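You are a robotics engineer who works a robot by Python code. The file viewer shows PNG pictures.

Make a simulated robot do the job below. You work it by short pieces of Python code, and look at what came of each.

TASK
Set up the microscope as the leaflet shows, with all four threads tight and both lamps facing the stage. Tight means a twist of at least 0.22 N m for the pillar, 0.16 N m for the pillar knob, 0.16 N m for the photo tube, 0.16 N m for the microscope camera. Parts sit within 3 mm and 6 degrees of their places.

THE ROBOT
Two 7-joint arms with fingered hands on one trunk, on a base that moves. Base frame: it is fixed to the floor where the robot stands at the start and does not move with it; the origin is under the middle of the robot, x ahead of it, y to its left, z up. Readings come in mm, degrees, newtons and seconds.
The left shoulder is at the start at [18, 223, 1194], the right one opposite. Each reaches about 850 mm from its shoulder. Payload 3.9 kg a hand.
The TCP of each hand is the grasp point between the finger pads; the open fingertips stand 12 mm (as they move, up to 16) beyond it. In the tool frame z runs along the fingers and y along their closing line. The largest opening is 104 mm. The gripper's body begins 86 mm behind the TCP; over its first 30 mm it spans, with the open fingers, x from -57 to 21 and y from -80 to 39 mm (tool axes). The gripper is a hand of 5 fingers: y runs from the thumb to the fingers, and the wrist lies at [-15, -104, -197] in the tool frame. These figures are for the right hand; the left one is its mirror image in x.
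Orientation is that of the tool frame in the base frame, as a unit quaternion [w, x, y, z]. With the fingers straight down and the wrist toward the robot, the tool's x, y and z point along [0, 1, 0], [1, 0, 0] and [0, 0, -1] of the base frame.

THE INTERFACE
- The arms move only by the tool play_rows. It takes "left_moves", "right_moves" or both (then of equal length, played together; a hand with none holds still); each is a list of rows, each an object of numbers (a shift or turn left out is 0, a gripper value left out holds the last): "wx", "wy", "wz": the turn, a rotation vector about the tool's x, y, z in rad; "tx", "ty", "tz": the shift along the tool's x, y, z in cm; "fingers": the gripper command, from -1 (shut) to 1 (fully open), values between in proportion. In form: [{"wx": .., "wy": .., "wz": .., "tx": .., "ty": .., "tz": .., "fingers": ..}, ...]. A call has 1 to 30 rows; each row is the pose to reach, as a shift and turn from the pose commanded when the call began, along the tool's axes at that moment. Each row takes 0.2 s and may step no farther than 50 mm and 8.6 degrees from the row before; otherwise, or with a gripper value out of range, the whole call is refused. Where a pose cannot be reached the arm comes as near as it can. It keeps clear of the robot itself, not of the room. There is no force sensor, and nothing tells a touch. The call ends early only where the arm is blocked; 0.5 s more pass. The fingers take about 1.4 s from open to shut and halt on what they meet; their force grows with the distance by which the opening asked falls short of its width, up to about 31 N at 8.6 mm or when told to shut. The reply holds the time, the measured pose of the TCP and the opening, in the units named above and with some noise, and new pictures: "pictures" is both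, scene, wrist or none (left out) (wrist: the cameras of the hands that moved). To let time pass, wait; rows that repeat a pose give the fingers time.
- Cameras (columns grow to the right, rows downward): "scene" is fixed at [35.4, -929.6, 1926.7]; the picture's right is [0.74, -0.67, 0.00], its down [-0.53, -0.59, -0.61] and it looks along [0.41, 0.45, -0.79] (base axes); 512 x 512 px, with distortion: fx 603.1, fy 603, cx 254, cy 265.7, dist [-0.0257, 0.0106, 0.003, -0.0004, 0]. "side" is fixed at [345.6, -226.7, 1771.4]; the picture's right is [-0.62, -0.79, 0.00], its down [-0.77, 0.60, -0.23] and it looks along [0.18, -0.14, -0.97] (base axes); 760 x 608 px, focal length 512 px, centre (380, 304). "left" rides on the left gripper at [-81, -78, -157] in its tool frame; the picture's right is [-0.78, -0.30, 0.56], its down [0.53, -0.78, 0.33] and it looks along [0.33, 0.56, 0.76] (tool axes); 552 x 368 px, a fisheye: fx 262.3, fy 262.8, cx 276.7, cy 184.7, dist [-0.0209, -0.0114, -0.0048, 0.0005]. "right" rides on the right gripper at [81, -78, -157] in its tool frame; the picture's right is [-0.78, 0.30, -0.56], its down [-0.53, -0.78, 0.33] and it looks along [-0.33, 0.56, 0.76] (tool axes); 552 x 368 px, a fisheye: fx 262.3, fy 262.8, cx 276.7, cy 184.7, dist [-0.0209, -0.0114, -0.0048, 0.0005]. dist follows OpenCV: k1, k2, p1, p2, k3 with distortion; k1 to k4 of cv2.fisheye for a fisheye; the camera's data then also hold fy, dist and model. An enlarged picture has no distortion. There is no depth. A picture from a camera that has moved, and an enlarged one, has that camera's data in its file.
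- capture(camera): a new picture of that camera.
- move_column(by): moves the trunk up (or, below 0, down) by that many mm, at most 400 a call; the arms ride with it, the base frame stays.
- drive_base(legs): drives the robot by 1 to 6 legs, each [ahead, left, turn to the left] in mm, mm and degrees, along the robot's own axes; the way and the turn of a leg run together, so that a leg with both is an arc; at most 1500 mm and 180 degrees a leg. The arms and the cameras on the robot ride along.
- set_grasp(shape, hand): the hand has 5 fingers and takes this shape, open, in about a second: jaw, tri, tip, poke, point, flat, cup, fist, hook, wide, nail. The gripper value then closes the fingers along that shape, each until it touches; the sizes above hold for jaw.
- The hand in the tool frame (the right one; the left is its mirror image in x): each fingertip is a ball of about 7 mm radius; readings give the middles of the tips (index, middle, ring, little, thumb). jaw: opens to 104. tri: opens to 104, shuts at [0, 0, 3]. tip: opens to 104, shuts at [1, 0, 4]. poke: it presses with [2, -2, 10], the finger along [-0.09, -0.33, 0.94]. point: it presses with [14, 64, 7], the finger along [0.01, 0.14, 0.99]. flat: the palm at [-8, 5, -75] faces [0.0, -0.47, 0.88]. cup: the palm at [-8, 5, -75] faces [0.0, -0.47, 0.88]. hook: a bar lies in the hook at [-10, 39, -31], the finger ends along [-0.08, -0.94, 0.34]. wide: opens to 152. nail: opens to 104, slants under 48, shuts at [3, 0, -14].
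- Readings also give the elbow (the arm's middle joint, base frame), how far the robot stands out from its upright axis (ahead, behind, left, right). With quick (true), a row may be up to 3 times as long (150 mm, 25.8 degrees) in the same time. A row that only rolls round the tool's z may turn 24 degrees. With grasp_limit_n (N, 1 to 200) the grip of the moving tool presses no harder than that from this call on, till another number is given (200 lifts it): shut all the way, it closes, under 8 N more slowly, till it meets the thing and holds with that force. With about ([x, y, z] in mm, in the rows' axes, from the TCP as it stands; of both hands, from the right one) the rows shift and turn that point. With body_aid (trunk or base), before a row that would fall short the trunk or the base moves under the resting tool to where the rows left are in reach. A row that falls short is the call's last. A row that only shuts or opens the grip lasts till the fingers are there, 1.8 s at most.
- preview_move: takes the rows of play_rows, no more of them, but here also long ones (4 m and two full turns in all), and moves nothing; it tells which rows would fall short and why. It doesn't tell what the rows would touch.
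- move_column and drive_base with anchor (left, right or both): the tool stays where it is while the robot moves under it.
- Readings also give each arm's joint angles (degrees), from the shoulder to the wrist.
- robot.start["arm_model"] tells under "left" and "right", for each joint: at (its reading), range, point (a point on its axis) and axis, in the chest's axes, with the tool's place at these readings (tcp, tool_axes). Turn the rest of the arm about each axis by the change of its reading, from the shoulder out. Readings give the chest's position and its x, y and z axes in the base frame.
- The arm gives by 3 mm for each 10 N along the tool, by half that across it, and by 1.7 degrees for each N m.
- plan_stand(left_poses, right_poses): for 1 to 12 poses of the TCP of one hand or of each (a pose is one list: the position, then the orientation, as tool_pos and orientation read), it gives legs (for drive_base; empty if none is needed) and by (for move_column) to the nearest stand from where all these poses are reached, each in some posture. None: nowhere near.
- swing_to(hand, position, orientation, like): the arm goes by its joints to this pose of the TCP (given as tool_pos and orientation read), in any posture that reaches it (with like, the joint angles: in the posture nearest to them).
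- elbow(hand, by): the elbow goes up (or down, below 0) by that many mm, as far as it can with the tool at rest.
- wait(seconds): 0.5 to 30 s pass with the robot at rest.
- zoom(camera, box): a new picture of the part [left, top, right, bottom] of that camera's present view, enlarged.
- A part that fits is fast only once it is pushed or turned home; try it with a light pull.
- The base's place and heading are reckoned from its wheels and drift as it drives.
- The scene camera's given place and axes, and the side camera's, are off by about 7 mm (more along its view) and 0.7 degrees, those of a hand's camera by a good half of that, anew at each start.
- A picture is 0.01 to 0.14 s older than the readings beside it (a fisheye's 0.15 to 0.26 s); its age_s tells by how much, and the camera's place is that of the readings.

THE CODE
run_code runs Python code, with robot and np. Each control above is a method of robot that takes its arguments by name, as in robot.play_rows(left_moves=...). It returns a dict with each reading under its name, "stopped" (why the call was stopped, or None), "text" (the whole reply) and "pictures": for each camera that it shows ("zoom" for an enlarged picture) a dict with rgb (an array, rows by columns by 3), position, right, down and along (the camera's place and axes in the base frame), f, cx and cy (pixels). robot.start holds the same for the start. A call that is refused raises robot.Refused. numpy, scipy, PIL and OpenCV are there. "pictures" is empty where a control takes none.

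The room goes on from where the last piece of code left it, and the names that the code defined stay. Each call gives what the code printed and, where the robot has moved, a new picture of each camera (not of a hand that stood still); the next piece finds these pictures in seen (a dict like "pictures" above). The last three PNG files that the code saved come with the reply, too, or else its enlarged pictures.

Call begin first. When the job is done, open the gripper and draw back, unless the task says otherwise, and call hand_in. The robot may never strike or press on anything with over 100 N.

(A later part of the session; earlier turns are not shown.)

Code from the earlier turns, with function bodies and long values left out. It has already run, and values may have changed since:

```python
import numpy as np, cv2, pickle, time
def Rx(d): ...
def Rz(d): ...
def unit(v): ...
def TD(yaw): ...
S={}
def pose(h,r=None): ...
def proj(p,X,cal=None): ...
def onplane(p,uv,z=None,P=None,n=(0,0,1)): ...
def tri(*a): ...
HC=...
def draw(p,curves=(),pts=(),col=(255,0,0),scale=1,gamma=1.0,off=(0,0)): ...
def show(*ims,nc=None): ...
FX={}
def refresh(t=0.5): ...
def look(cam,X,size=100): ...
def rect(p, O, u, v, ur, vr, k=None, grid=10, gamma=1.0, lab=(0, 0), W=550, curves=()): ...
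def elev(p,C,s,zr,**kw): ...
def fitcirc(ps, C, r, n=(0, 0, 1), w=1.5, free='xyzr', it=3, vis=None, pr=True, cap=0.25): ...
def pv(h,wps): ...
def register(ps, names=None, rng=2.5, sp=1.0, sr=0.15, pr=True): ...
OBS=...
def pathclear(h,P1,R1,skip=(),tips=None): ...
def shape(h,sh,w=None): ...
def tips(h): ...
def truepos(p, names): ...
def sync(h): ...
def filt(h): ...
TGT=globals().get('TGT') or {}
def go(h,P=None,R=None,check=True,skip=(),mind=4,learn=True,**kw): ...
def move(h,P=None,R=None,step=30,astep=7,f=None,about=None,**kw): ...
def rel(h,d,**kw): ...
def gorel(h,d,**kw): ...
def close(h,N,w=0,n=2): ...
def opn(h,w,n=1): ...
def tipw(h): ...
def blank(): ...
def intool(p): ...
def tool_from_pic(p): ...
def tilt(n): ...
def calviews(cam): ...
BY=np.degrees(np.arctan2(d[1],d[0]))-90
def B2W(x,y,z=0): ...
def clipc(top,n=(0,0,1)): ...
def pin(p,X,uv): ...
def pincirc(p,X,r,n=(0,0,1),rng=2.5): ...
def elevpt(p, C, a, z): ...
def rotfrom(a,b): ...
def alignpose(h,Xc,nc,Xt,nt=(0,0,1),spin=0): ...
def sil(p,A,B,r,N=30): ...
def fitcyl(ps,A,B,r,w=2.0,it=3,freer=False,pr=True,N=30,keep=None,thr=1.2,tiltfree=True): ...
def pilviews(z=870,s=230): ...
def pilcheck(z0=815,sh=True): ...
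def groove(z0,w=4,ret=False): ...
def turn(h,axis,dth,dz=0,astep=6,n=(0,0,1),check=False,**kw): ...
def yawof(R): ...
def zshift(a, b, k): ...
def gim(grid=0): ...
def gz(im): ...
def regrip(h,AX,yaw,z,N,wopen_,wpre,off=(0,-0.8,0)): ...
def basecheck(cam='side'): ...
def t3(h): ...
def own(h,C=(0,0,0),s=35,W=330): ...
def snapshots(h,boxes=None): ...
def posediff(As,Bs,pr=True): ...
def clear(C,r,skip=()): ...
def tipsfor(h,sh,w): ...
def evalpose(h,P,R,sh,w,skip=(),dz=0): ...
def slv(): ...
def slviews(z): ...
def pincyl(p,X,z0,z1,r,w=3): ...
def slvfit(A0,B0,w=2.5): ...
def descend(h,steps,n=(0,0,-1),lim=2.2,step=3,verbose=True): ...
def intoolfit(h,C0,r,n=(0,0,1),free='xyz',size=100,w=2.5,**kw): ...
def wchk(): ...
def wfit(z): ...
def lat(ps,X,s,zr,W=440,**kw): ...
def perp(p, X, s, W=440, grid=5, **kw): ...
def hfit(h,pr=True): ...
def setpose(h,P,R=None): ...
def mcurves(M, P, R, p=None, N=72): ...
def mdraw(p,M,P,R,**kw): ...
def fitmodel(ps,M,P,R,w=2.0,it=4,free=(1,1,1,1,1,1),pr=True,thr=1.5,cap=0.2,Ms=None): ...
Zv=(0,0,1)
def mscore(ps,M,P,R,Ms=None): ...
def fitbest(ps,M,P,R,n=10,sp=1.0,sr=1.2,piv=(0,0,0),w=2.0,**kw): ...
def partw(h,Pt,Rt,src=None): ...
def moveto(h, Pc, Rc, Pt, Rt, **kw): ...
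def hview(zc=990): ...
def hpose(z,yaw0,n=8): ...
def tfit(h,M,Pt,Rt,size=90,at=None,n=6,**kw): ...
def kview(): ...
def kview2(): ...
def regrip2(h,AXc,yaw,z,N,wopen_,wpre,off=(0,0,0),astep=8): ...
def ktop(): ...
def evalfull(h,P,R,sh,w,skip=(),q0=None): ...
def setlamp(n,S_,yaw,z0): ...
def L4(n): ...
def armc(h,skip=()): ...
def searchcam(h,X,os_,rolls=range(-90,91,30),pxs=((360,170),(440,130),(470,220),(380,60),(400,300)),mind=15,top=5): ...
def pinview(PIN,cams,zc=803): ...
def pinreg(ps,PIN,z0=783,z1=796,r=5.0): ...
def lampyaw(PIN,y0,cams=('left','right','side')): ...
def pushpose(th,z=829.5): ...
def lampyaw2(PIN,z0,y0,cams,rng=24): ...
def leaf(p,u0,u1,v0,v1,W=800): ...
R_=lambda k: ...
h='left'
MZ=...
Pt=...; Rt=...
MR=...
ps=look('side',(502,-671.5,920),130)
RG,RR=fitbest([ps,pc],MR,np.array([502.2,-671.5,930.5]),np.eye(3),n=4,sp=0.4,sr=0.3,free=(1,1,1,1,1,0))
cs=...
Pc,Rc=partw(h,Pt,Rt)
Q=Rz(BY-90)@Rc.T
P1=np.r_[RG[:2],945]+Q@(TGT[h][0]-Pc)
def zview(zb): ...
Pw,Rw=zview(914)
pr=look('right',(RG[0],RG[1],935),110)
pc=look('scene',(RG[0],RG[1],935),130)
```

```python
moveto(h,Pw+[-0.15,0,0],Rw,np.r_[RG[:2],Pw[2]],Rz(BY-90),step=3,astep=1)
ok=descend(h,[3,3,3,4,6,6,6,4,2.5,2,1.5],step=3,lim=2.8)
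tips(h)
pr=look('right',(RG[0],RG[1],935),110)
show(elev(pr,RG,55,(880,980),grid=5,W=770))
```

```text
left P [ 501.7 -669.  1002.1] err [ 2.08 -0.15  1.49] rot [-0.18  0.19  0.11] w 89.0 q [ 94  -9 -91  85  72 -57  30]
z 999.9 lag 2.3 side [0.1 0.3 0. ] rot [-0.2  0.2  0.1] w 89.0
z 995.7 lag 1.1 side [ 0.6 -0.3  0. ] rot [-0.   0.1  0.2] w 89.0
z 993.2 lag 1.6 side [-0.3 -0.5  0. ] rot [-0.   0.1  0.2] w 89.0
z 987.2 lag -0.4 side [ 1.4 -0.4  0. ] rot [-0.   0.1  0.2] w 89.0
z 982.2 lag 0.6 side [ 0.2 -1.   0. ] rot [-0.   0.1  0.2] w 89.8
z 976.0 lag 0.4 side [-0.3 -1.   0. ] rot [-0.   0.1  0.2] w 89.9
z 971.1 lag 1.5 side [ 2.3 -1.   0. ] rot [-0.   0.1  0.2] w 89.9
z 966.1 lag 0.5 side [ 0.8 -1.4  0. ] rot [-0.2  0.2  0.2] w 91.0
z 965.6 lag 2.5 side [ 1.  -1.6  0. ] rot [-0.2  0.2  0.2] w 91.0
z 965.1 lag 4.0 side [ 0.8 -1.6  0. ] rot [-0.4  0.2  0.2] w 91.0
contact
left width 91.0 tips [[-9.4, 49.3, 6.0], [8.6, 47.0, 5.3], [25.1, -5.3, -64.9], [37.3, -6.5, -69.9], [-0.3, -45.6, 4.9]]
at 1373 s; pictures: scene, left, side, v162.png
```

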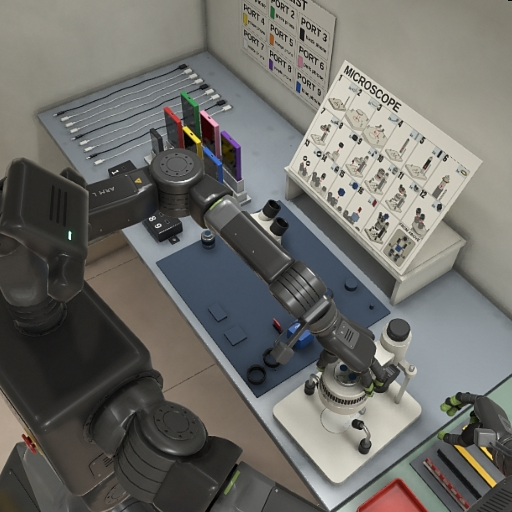

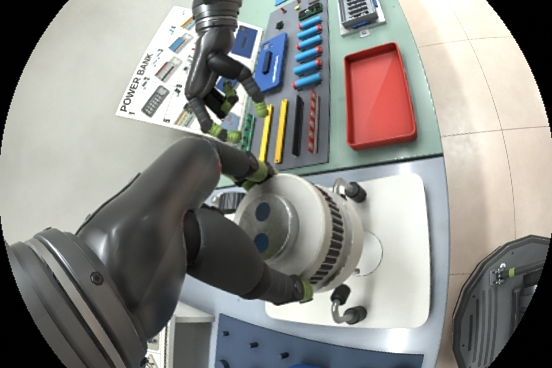

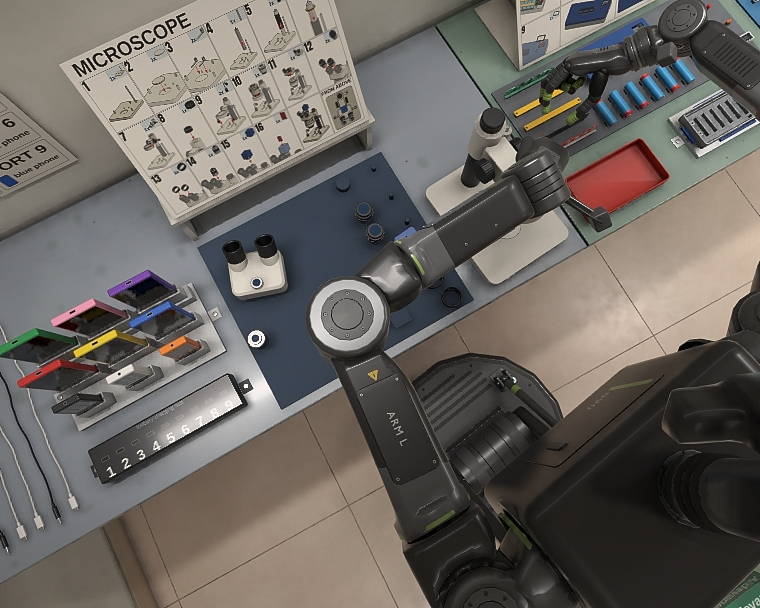

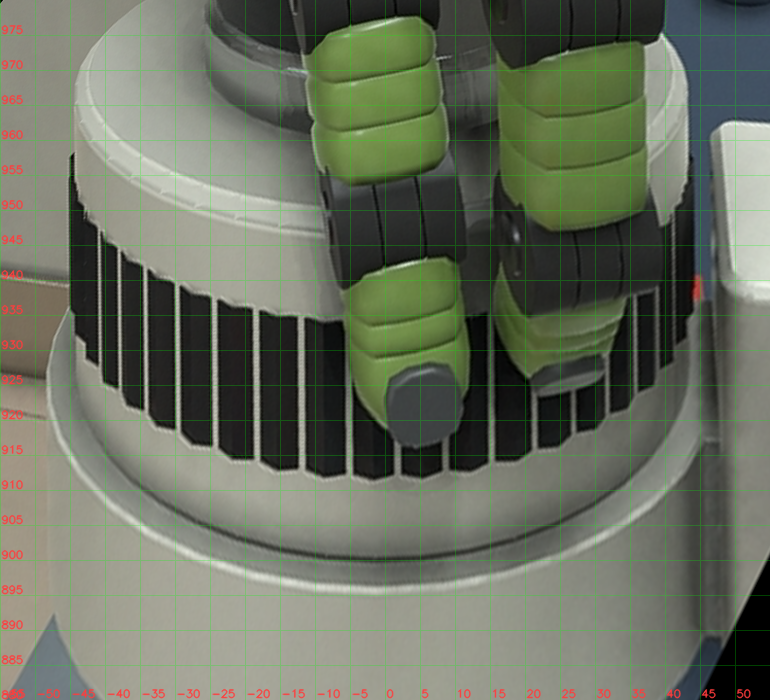

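```python
rel(h,(0,0,2),verbose=False);opn(h,104)
rel(h,(0,0,50),step=10)
OBS['zoom']=(RG[0],RG[1],44,876,970);OBS['boss']=(RG[0],RG[1],25,969,980)
sync(h);go(h,(560,-420,1030),TD(-40))
ps=look('side',(RG[0],RG[1],950),150);pc=look('scene',(RG[0],RG[1],950),150)
ZW,ZR=fitbest([ps,pc],MZ[:3]+MZ[5:],np.r_[RG[:2],876.5],Rz(BY-90),n=4,sp=0.5,sr=0.5)
show(mdraw(ps,MZ[:3]+MZ[5:],ZW,ZR),mdraw(pc,MZ[:3]+MZ[5:],ZW,ZR))
HS=look('side',(735,-210,810),170);HCs=look('scene',(735,-210,810),170)
show(HS,HCs)
```

```text
left width 96.2 tips [[-8.7, 59.5, 3.4], [8.8, 59.3, 4.2], [25.8, -6.7, -54.9], [35.7, -8.5, -61.7], [0.1, -59.4, 2.2]]
left P [ 500.8 -670.3 1014.3] err [ 1.18 -1.45  1.19] rot [-0.13 -0.03  0.  ] w 96.2 q [ 93  -9 -88  85  71 -59  29]
left P [ 557.7 -419.1 1029.8] err [-2.3  0.9 -0.2] rot [0.26 0.25 0.21] w 96.2 q [ 94  31 -87 114  68 -67  48]
scores [2068, 2056, 2054, 2048]
model [ 501.85 -671.24  877.02] tilt [-0.18  0.12] yaw -93.47 med 0.12 N 583 in 437
at 1388 s; pictures: scene, left, side, v163.png, v164.png
```

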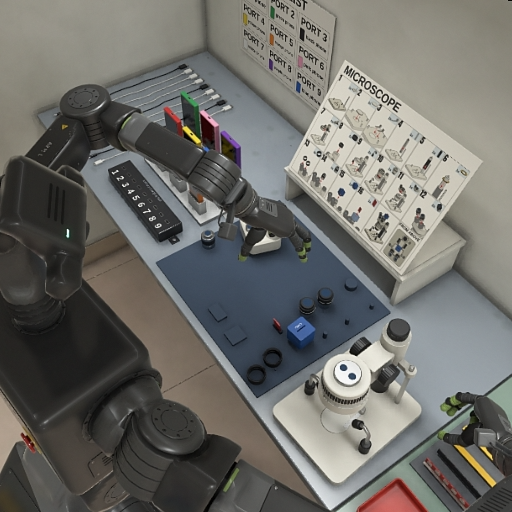

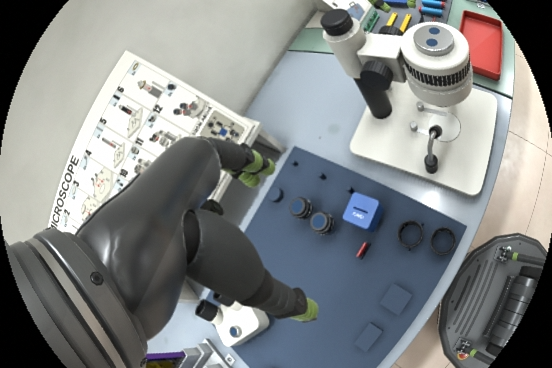

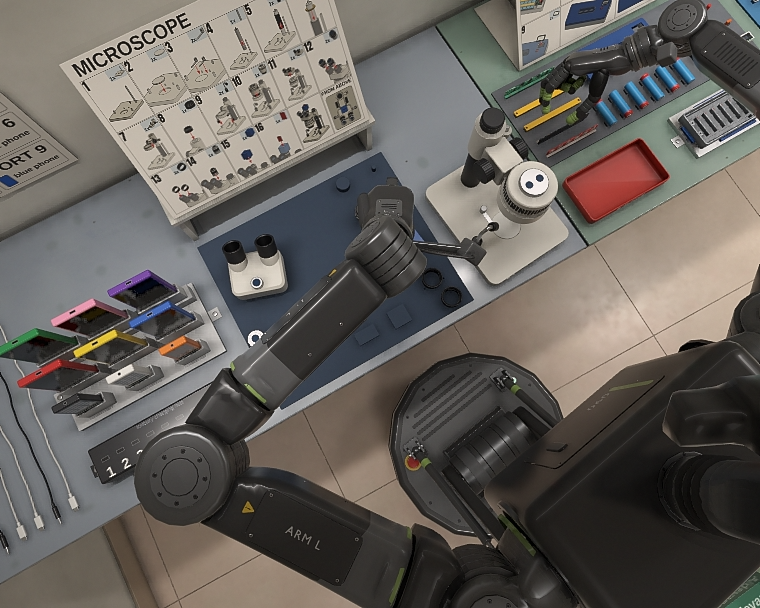

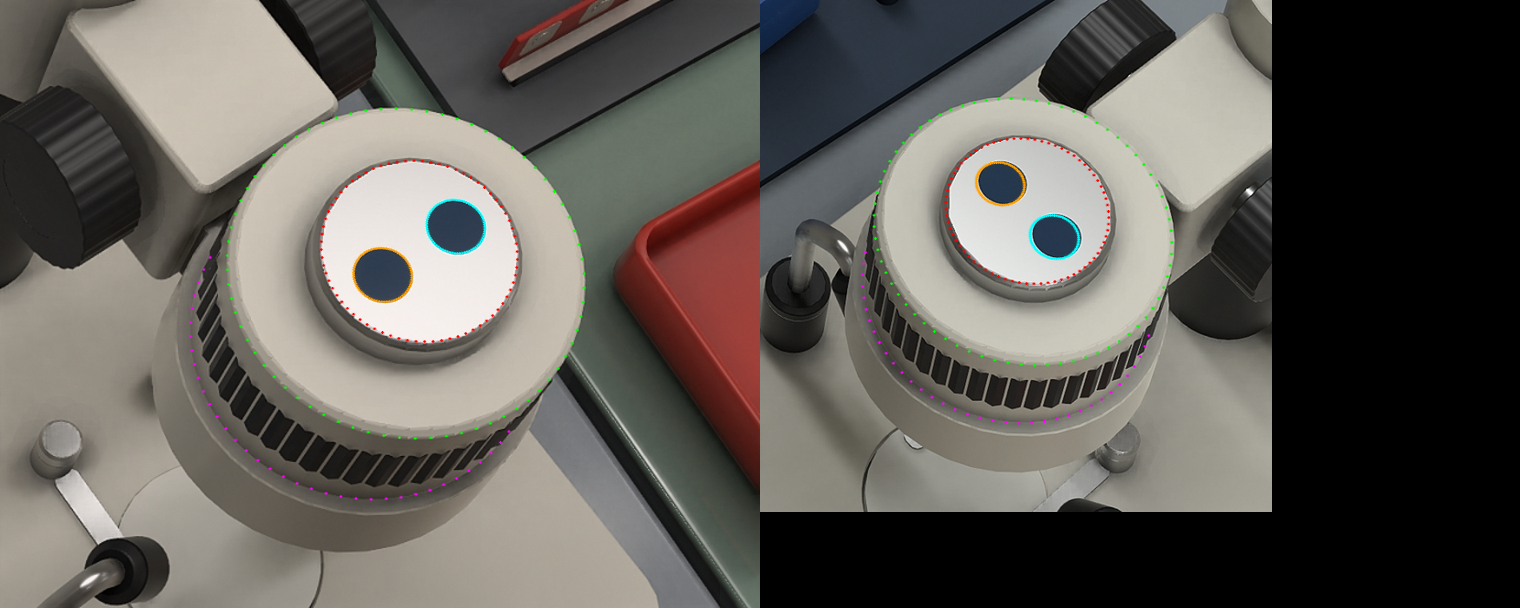

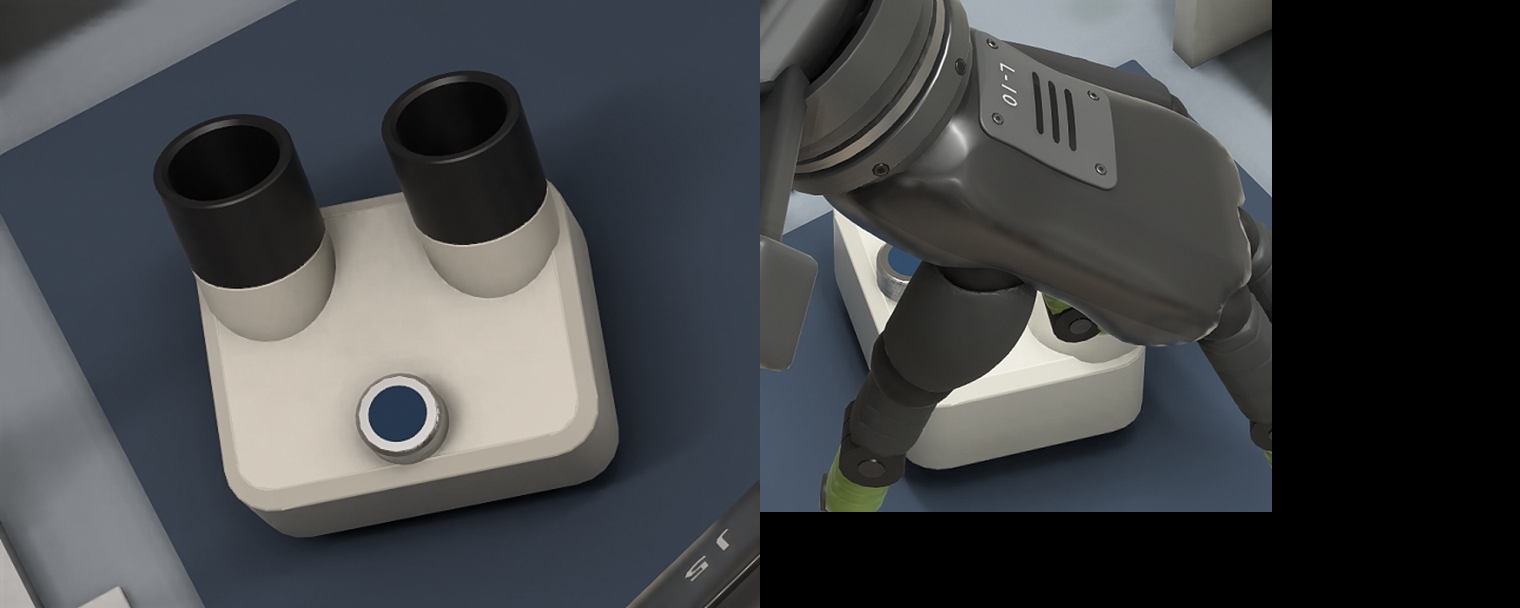

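```python
opn(h,40)
HP=np.array([725,-210,800.])
cs=searchcam('left',HP,[[540,-130,870],[520,-200,860],[530,-120,900],[620,-400,880],[600,-380,860],[640,-420,900]],rolls=range(-60,91,20),mind=18,top=6)
```

```text
left width 40.8 tips [[-9.1, 27.5, 3.5], [8.8, 26.9, 4.1], [25.8, -6.7, -54.9], [35.7, -8.5, -61.7], [-0.7, -28.5, 3.1]]
{'table': 49, 'phones1': 75, 'tubes': 17, 'ptube': 1, 'phones2': 2, 'card': 7, 'head': 7, 'ik': 3, 'cam': 9}
0 cam [520, -200, 860] TCP [ 695. -171.  937.] z [ 0.88  0.45 -0.13] [  74.   51. -115.  106.  -47.  -64.   55.] clear 62.9 (440, 130) 80
1 cam [530, -120, 900] TCP [ 687. -219.  953.] z [ 0.93 -0.24 -0.26] [ 47.  60. -66.  96.   6.  19. -11.] clear 46.7 (470, 220) 80
2 cam [640, -420, 900] TCP [ 754. -265.  910.] z [ 0.38  0.77 -0.52] [  83.   10. -117.   75.   11.  -91.   69.] clear 32.6 (400, 300) 60
3 cam [540, -130, 870] TCP [ 717. -167.  939.] z [ 0.98  0.12 -0.17] [ 48.  59. -74.  97. -88. -21.  81.] clear 34.2 (440, 130) 80
4 cam [620, -400, 880] TCP [ 752. -261.  901.] z [ 0.48  0.74 -0.47] [ 69.  18. -99.  79. -11. -87.  55.] clear 24.0 (400, 300) 60
5 cam [600, -380, 860] TCP [ 720. -253.  942.] z [ 0.44  0.89 -0.11] [  75.   14. -113.   81.  -12. -103.   45.] clear 42.1 (470, 220) 80
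at 1392 s; pictures: scene, left, side
```

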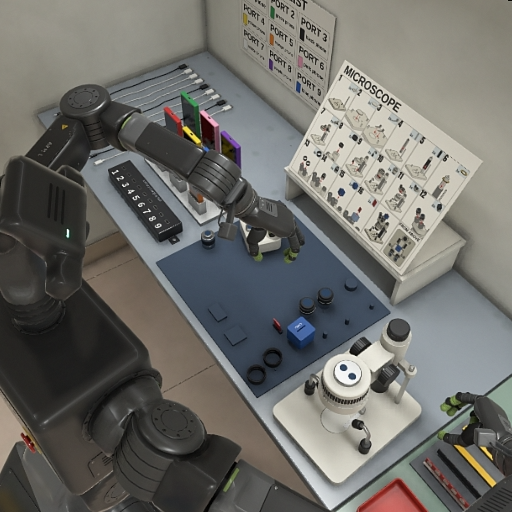

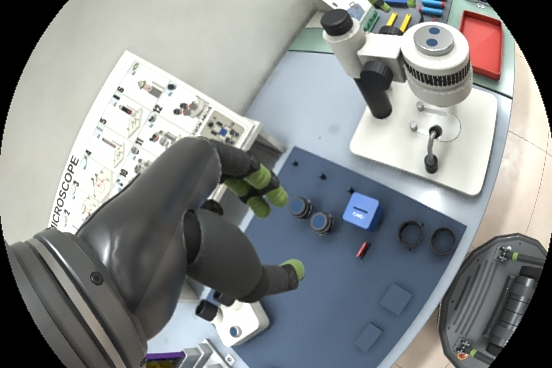

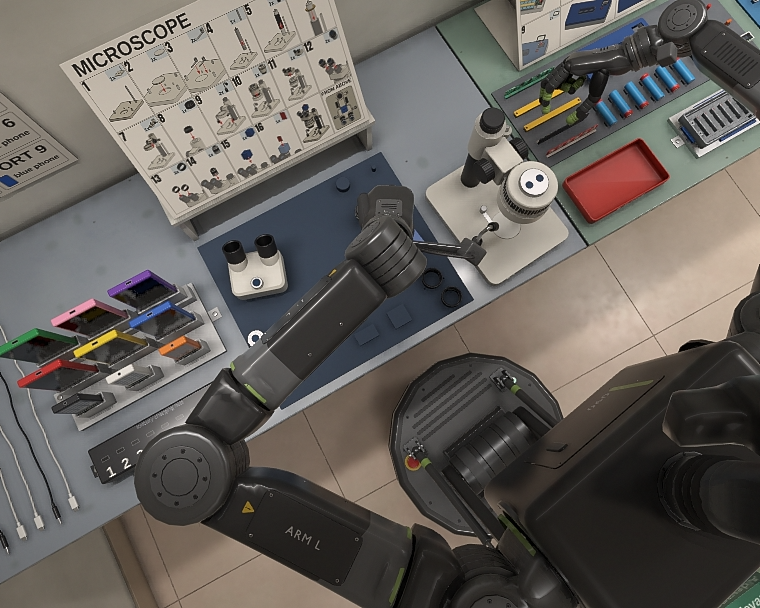

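```python
go(h,(660,-260,1010),TD(-10)@Rx(-25))
go(h,*cs[0]);HF=look(h,HP+[0,0,8],150);register([HF],['port'],rng=1.5)
HCs=look('scene',(735,-210,810),170)
go(h,cs[5][0]+[0,0,15],cs[5][1]);go(h,*cs[5]);HL=look(h,HP+[10,-5,10],170);register([HL],['port'],rng=1.5)
HCs2=look('scene',(735,-210,810),170)
show(HF,HL,HCs2,nc=3)
```

```text
left P [ 659.5 -259.2 1009.4] err [-0.5  0.8 -0.6] rot [-0.14  0.18 -0.17] w 40.4 q [ 82  54 -88 120  24 -60  75]
left P [ 695.4 -171.8  936.8] err [ 0.69 -0.47 -0.32] rot [ 0.03 -0.19  0.21] w 40.4 q [  72   52 -112  107  -47  -63   54]
reg [ 0.11 -1.06  0.39] [-0.05 -0.01 -0.  ] [('port', 0.04)]
left P [ 719.9 -251.6  955.7] err [ 0.32  1.05 -1.62] rot [ 0.01  0.03 -0.02] w 40.4 q [  67   18  -97   84  -25 -101   33]
left P [ 721.9 -251.4  943.3] err [2.32 1.25 0.98] rot [ 0.12  0.16 -0.21] w 40.4 q [  65   17  -97   82  -26 -100   34]
reg [-2.57  1.74  1.44] [0.11 0.13 0.04] [('port', 0.1)]
at 1401 s; pictures: scene, left, side, v165.png
```

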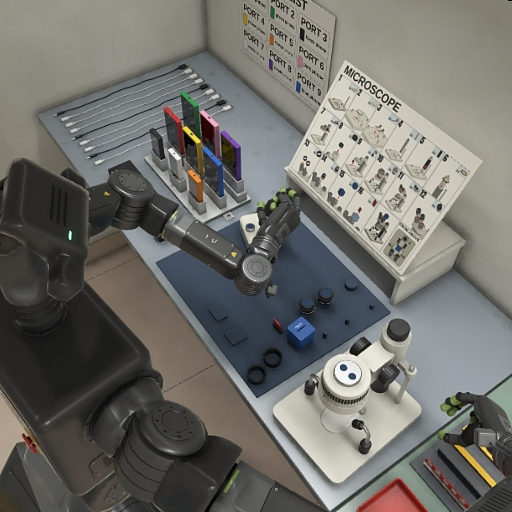

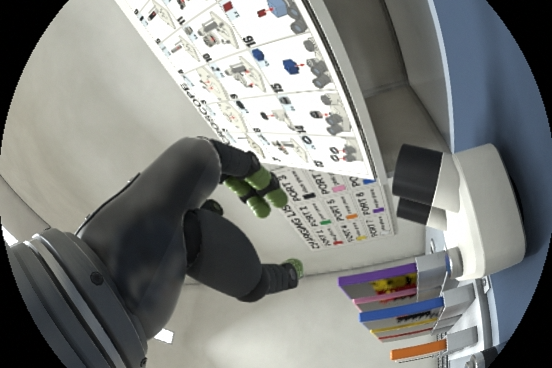

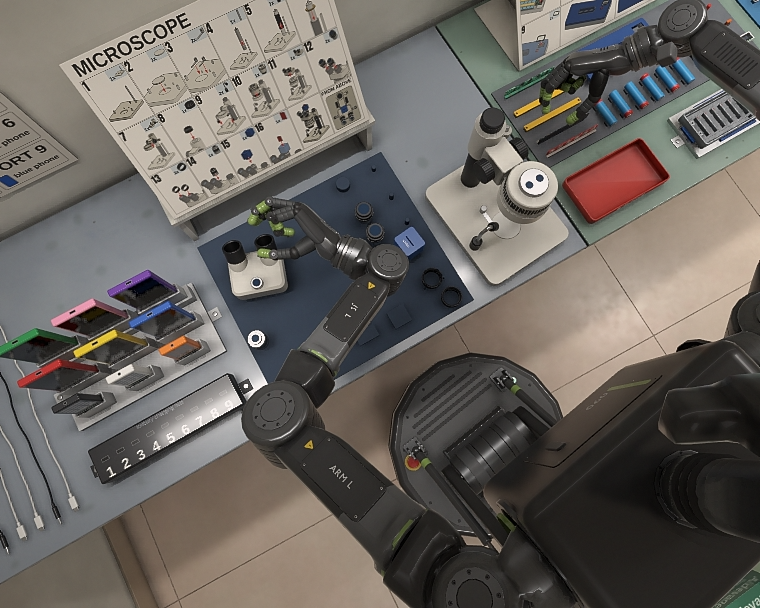

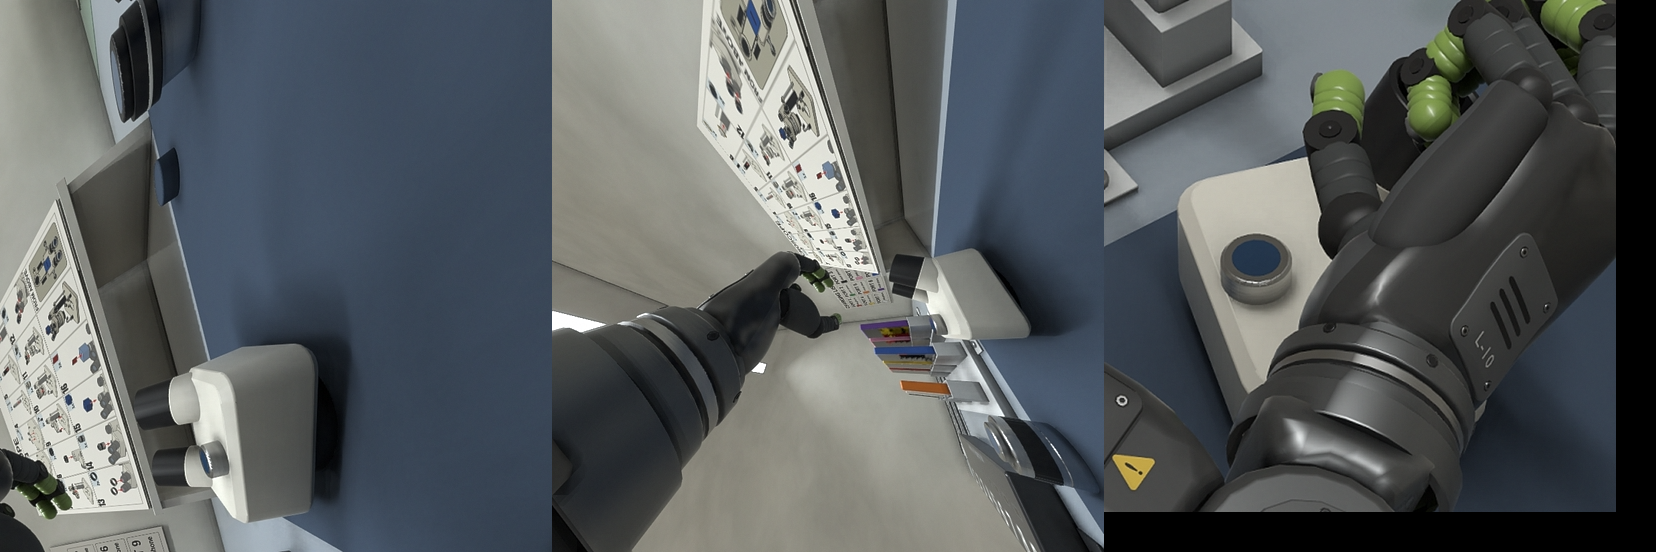

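```python
def zbox(cam,box):
    if not S.get('fresh'):refresh(0.6)
    p=dict(robot.zoom(camera=cam,box=list(box))['pictures']['zoom']);p['cam']=cam
    if cam in HC:p['tool']=pose(cam)
    return p
HL=zbox(h,(385,135,530,285));HL['fix']=None
go(h,cs[5][0]+[-20,0,50],cs[5][1]);go(h,(620,-100,1050),TD(0)@Rx(-10))
HS=look('side',(735,-210,810),170);HCs=look('scene',(735,-210,810),170)
register([HL],['port'],rng=1.5)
T1=onplane(HS,(225,159),846);T2=onplane(HS,(452,116),846);print(T1,T2)
show(HL,HCs,HS[ 'rgb'][:552,100:652],nc=3)
```

```text
left P [ 699.4 -251.7  993.6] err [-0.18  0.95  1.28] rot [ 0.09  0.23 -0.26] w 40.4 q [  69   20  -96   93  -24 -106   28]
left P [ 618.1 -100.6 1049.8] err [-1.9 -0.6 -0.2] rot [-0.24 -0.31 -0.02] w 40.4 q [ 60  68 -45 118  54 -74  44]
reg [ 0.42 -0.31 -0.44] [-0.02 -0.02 -0.01] [('port', 0.02)]
[ 779.89 -201.37  846.  ] [ 752.36 -256.76  846.  ]
at 1406 s; pictures: scene, left, side, v166.png
```

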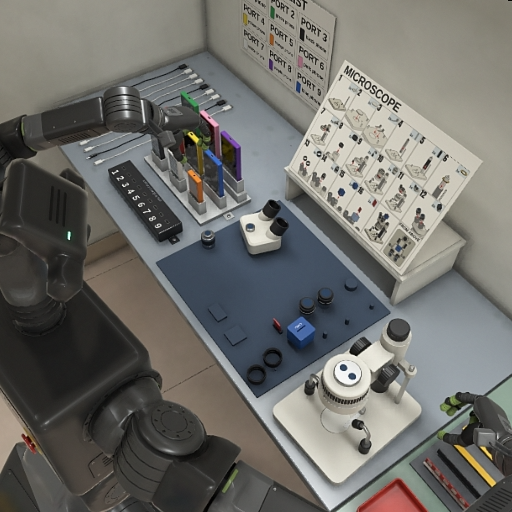

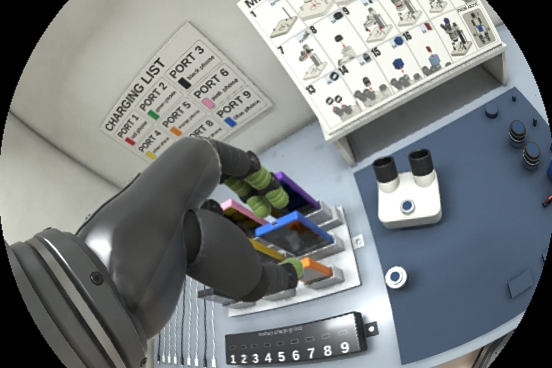

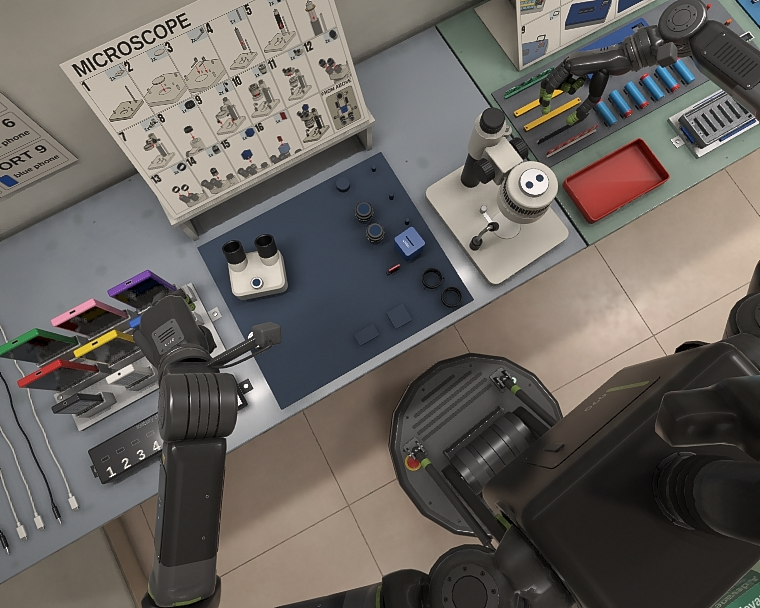

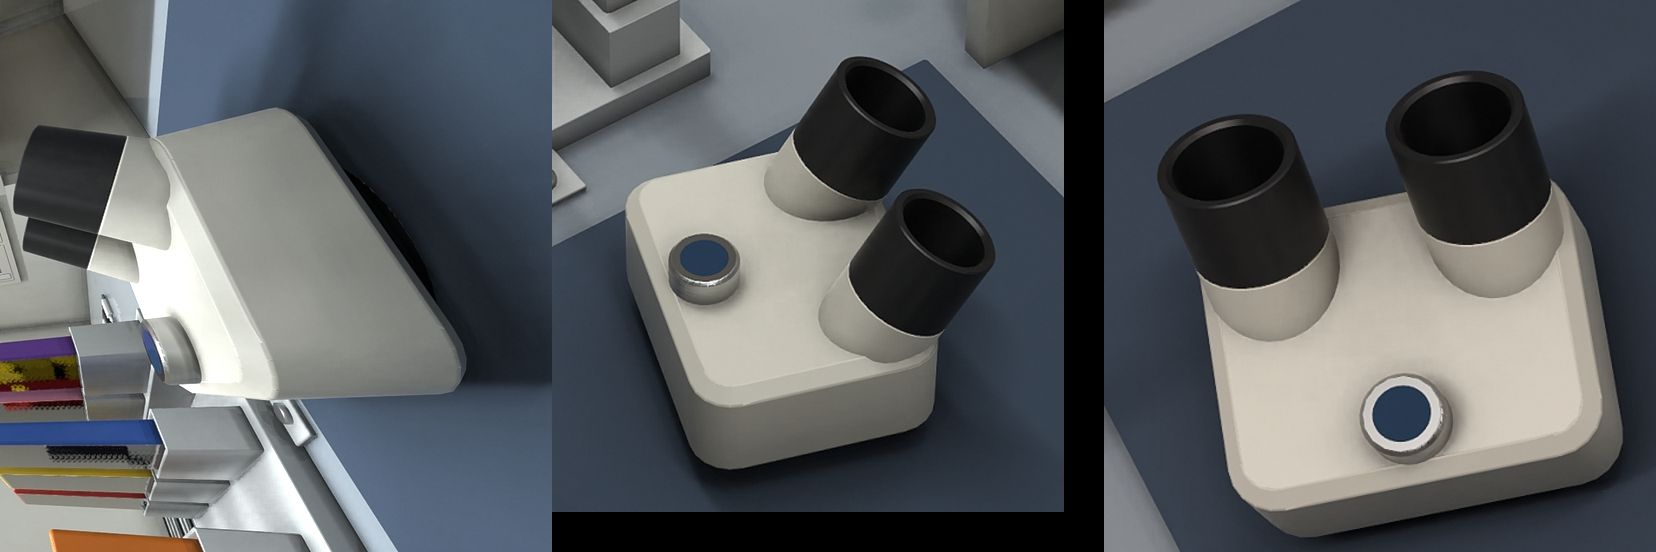

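```python
HYW=np.degrees(np.arctan2(*(T1-T2)[1::-1]))-90;print(HYW)
Lt=look('left',(735,-210,810),170);register([Lt],['port'],rng=1.5)
n0=Rz(HYW)@[np.sin(np.radians(30)),0,np.cos(np.radians(30))]
TB=[]
for T,uvc in ((T1,(887-552,97)),(T2,(945-552,233))):
    X,e=tri((HS,proj(HS,T)),(HCs,uvc))
    C,r,n=fitcirc([HS,HCs,Lt],X,15.3,n0,free='xyzrn',w=1.5)
    A_,B_,r_=fitcyl([HS,HCs,Lt,HF],C-n*25,C-n*4,18.7,freer=True)
    TB.append((C,r,unit(B_-A_),A_,r_))
M_=(TB[0][0]+TB[1][0])/2;HYW=np.degrees(np.arctan2(*(TB[0][0]-TB[1][0])[1::-1]))-90;print('yaw',HYW,'sep',np.linalg.norm(TB[0][0]-TB[1][0]),Rz(-HYW)@(M_-FX['port']),[Rz(-HYW)@t[2] for t in TB])
u=Rz(HYW)@[1,0,0];v=Rz(HYW)@[0,1,0];O=FX['port']*[1,1,0]
show(rect(HS,O+[0,0,811],-v,u,(-65,65),(-30,100),grid=5,W=780),rect(HL,O-v*50,u,(0,0,1),(-30,100),(750,880),grid=5,W=780,gamma=0.7))
show(rect(HF,O-u*16,-v,(0,0,1),(-65,65),(750,850),grid=5,W=780,gamma=0.7),rect(HCs,O-v*50,u,(0,0,1),(-30,100),(750,850),grid=5,W=780,gamma=0.7))
```

```text
-26.430965323957736
reg [-0.27  0.07 -0.14] [ 0.01  0.03 -0.01] [('port', 0.01)]
circ [ 778.76 -200.58  847.62] r 15.18 n [0.458, -0.218, 0.862] med 0.08 N 276
cyl [ 767.62 -195.05  825.93] [ 777.07 -199.74  844.09] r 18.75 tilt [ 27.5  -14.47] med 0.06 [60, 60, 60, 58]
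circ [ 751.5  -256.23  847.44] r 15.16 n [0.455, -0.219, 0.864] med 0.08 N 276
cyl [ 740.33 -250.69  825.77] [ 749.93 -255.38  843.85] r 18.82 tilt [ 27.95 -14.52] med 0.05 [60, 60, 60, 58]
yaw -26.099720698421315 sep 61.97601348909587 [71.44 -0.14 22.93] [array([ 0.5 , -0.  ,  0.86]), array([0.51, 0.  , 0.86])]
at 1406 s; pictures: v167.png, v168.png
```

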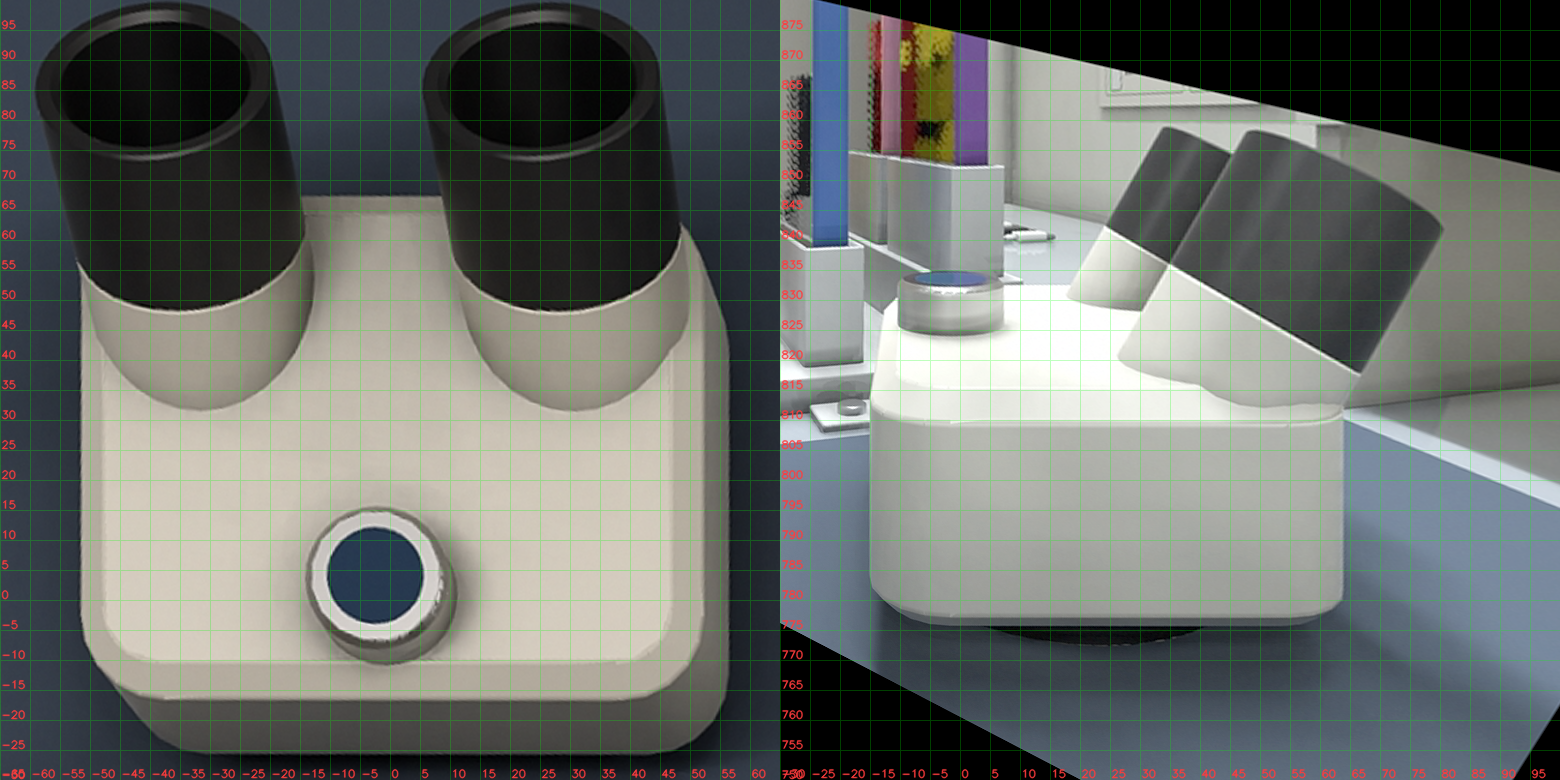

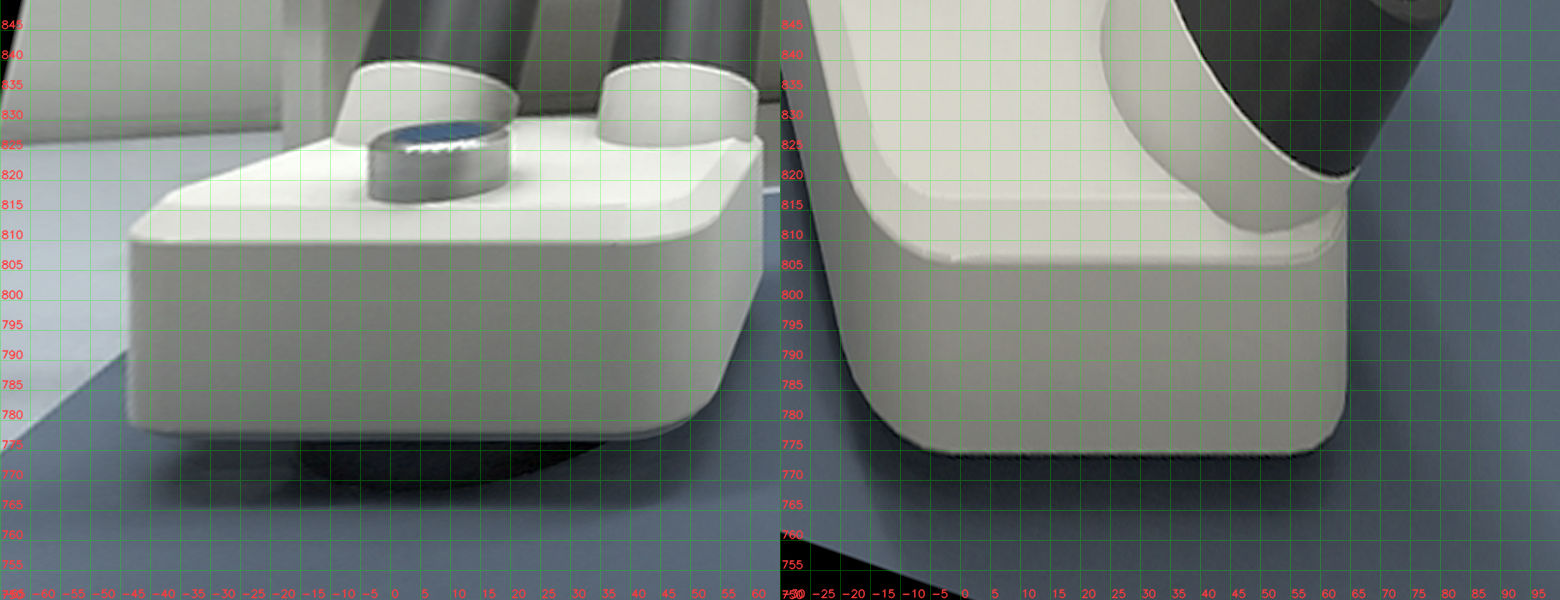

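```python
HO=FX['port']*[1,1,0]+u*26+[0,0,764.3];print(HO)
go(h,(600,-330,1000),TD(-90))
shape(h,'wide')
ims=[]
for w in (124,112,102):
    opn(h,w);P,R=pose(h);p=look('scene',P+[0,0,40],220)
    ims.append(rect(p,P,R[:,1],-R[:,2],(-90,90),(-30,110),grid=10,W=540))
show(*ims,nc=3)
for y in (64,55,45):print('pick',y,evalfull(h,(HO[0],HO[1],805),TD(y),'jaw',120,['head','tubes']))
for y in (-94,-80):print('place',y,evalfull(h,(RG[0],RG[1],1011),TD(y),'jaw',120,[]),evalfull('right',(RG[0],RG[1],1011),TD(y+180),'jaw',120,[]))
```

```text
[ 724.38 -208.29  764.3 ]
left P [ 602.8 -330.6  999.3] err [ 2.8 -0.6 -0.7] rot [-0.23 -0.11 -0.  ] w 40.4 q [ 69  33 -55  90  94 -83 -40]
left width 147.5 tips [[-7.2, 81.9, -14.4], [11.4, 78.7, -11.0], [28.1, 74.3, -12.6], [47.1, 68.8, -28.8], [1.2, -82.7, -12.3]]
left width 123.6 tips [[-6.2, 66.8, -1.5], [11.5, 67.9, -1.8], [26.5, 70.6, -6.3], [43.9, 67.3, -25.7], [0.1, -66.1, -3.5]]
left width 112.4 tips [[-6.1, 56.3, 2.0], [10.4, 60.0, 1.0], [27.0, 63.5, -1.9], [44.2, 60.0, -22.2], [0.1, -52.2, 1.6]]
left width 100.2 tips [[-6.6, 55.7, 3.7], [10.9, 57.8, 3.8], [26.6, 58.9, -0.2], [43.6, 54.8, -18.0], [0.1, -59.6, 2.3]]
pick 64 ([(29.2, 'table'), (53.1, 'phones2')], 30, [76, 18, -99, 60, 49, -85, 116], (136.5, 'shelf'))
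pick 55 ([(29.2, 'table'), (50.4, 'leaflet')], 35, [77, 21, -101, 65, 47, -80, 111], (149.7, 'phones1'))
pick 45 ([(29.2, 'table'), (47.6, 'leaflet')], 40, [78, 25, -103, 70, 46, -75, 106], (142.7, 'phones1'))
place -94 ([(36.2, 'zoom'), (42.7, 'boss')], 13, [92, -10, -87, 71, 98, -57, -15], (192.6, 'pknob')) ([(36.2, 'zoom'), (42.7, 'boss')], 34, [88, 72, -82, 110, 119, -70, -52], (192.3, 'pknob'))
place -80 ([(36.2, 'zoom'), (42.7, 'boss')], 14, [95, -9, -91, 78, 89, -53, 8], (194.1, 'boss')) ([(36.2, 'zoom'), (42.7, 'boss')], 36, [86, 68, -80, 105, 122, -79, -65], (181.0, 'pknob'))
at 1415 s; pictures: scene, left, side, v169.png
```

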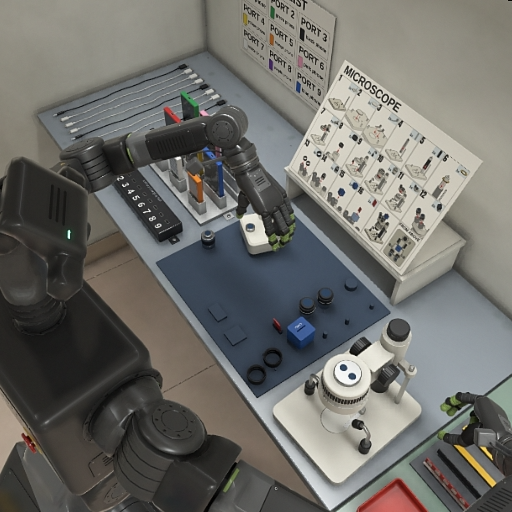

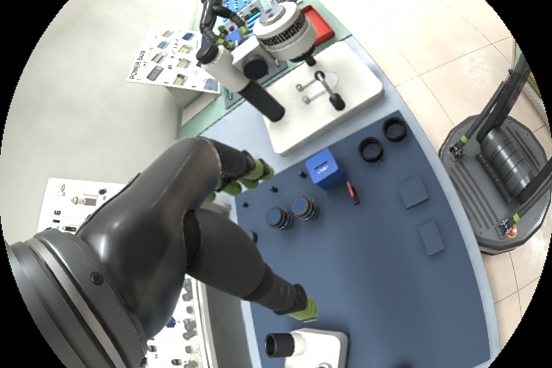

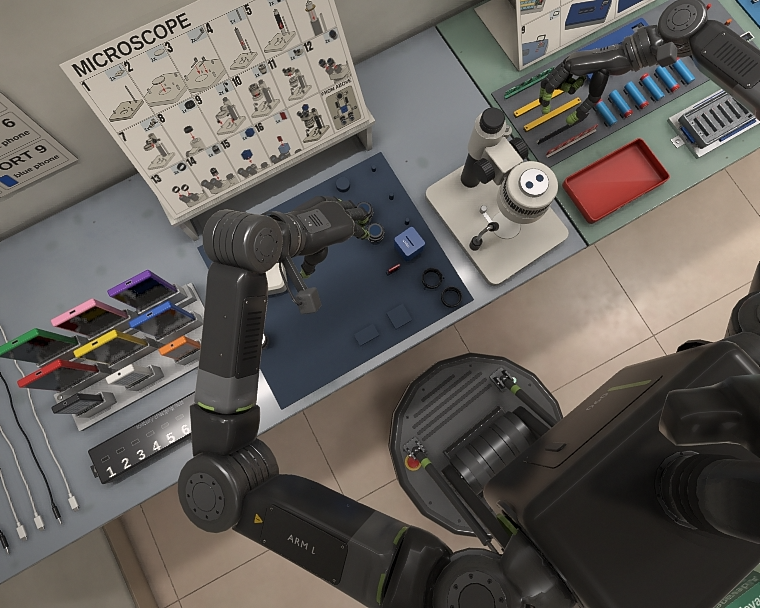

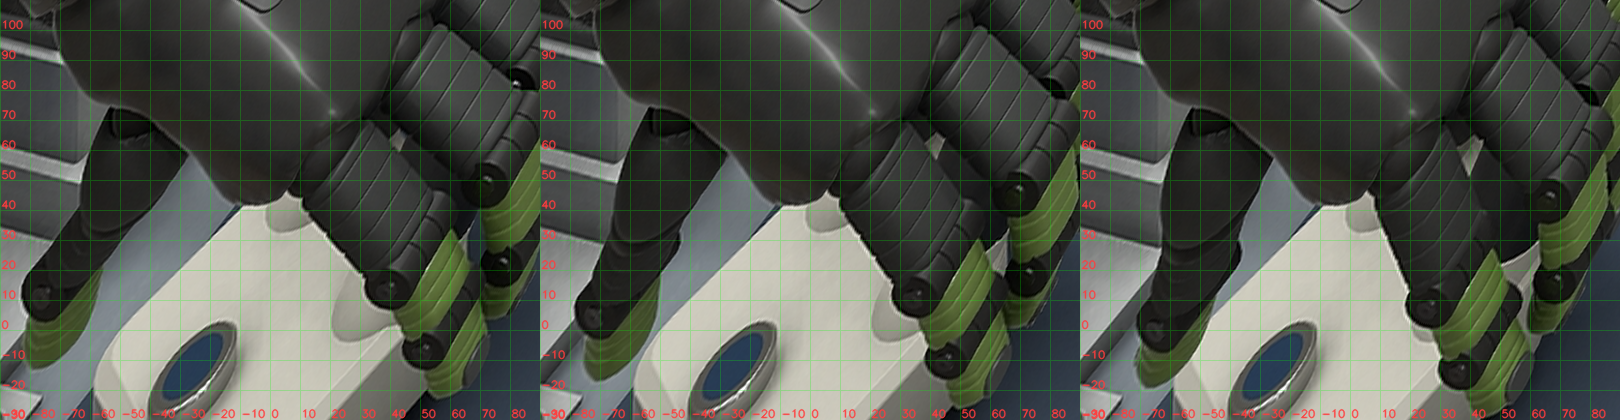

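```python
go(h,(640,-330,1040),TD(-10))
go('right',(640,-870,1000),TD(50)@Rx(-35))
ims=[]
for w in (126,108,98):
    opn(h,w);refresh(1);tips(h);P,R=pose(h);p=look('right',P+[0,0,40],220)
    ims.append(rect(p,P,R[:,1],-R[:,2],(-90,90),(-30,110),grid=10,W=540))
show(*ims,nc=3)
```

```text
left P [ 639.2 -329.1 1039.1] err [-0.8  0.9 -0.9] rot [-0.18 -0.15  0.34] w 100.2 q [ 75  31 -60 106  50 -92  53]
right P [ 639.9 -871.2 1001. ] err [-0.1 -1.2  1. ] rot [-0.27 -0.16 -0.04] w 35.8 q [ 52  74 -52  65 153 -61 -86]
left width 119.4 tips [[-6.0, 66.0, -1.2], [11.4, 70.2, -0.6], [27.3, 71.1, -6.5], [42.4, 67.7, -26.8], [-0.3, -70.9, -3.5]]
left width 119.4 tips [[-6.0, 66.0, -1.2], [11.4, 70.2, -0.6], [27.3, 71.1, -6.5], [42.4, 67.7, -26.8], [-0.3, -70.9, -3.5]]
left width 107.4 tips [[-5.6, 55.6, 4.1], [10.9, 60.9, 2.9], [26.2, 61.8, -0.9], [43.0, 59.4, -19.8], [-0.4, -60.4, -1.0]]
left width 107.4 tips [[-5.6, 55.6, 4.1], [10.9, 60.9, 2.9], [26.2, 61.8, -0.9], [43.0, 59.4, -19.8], [-0.4, -60.4, -1.0]]
left width 97.1 tips [[-6.4, 55.7, 3.0], [11.2, 56.3, 4.3], [27.0, 57.1, 0.8], [42.3, 56.9, -18.3], [-0.3, -56.8, 2.3]]
left width 95.0 tips [[-6.4, 55.7, 3.0], [11.2, 56.3, 4.3], [27.0, 57.1, 0.8], [42.3, 56.9, -18.3], [-0.3, -56.8, 2.3]]
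at 1432 s; pictures: scene, right, left, side, v170.png
```

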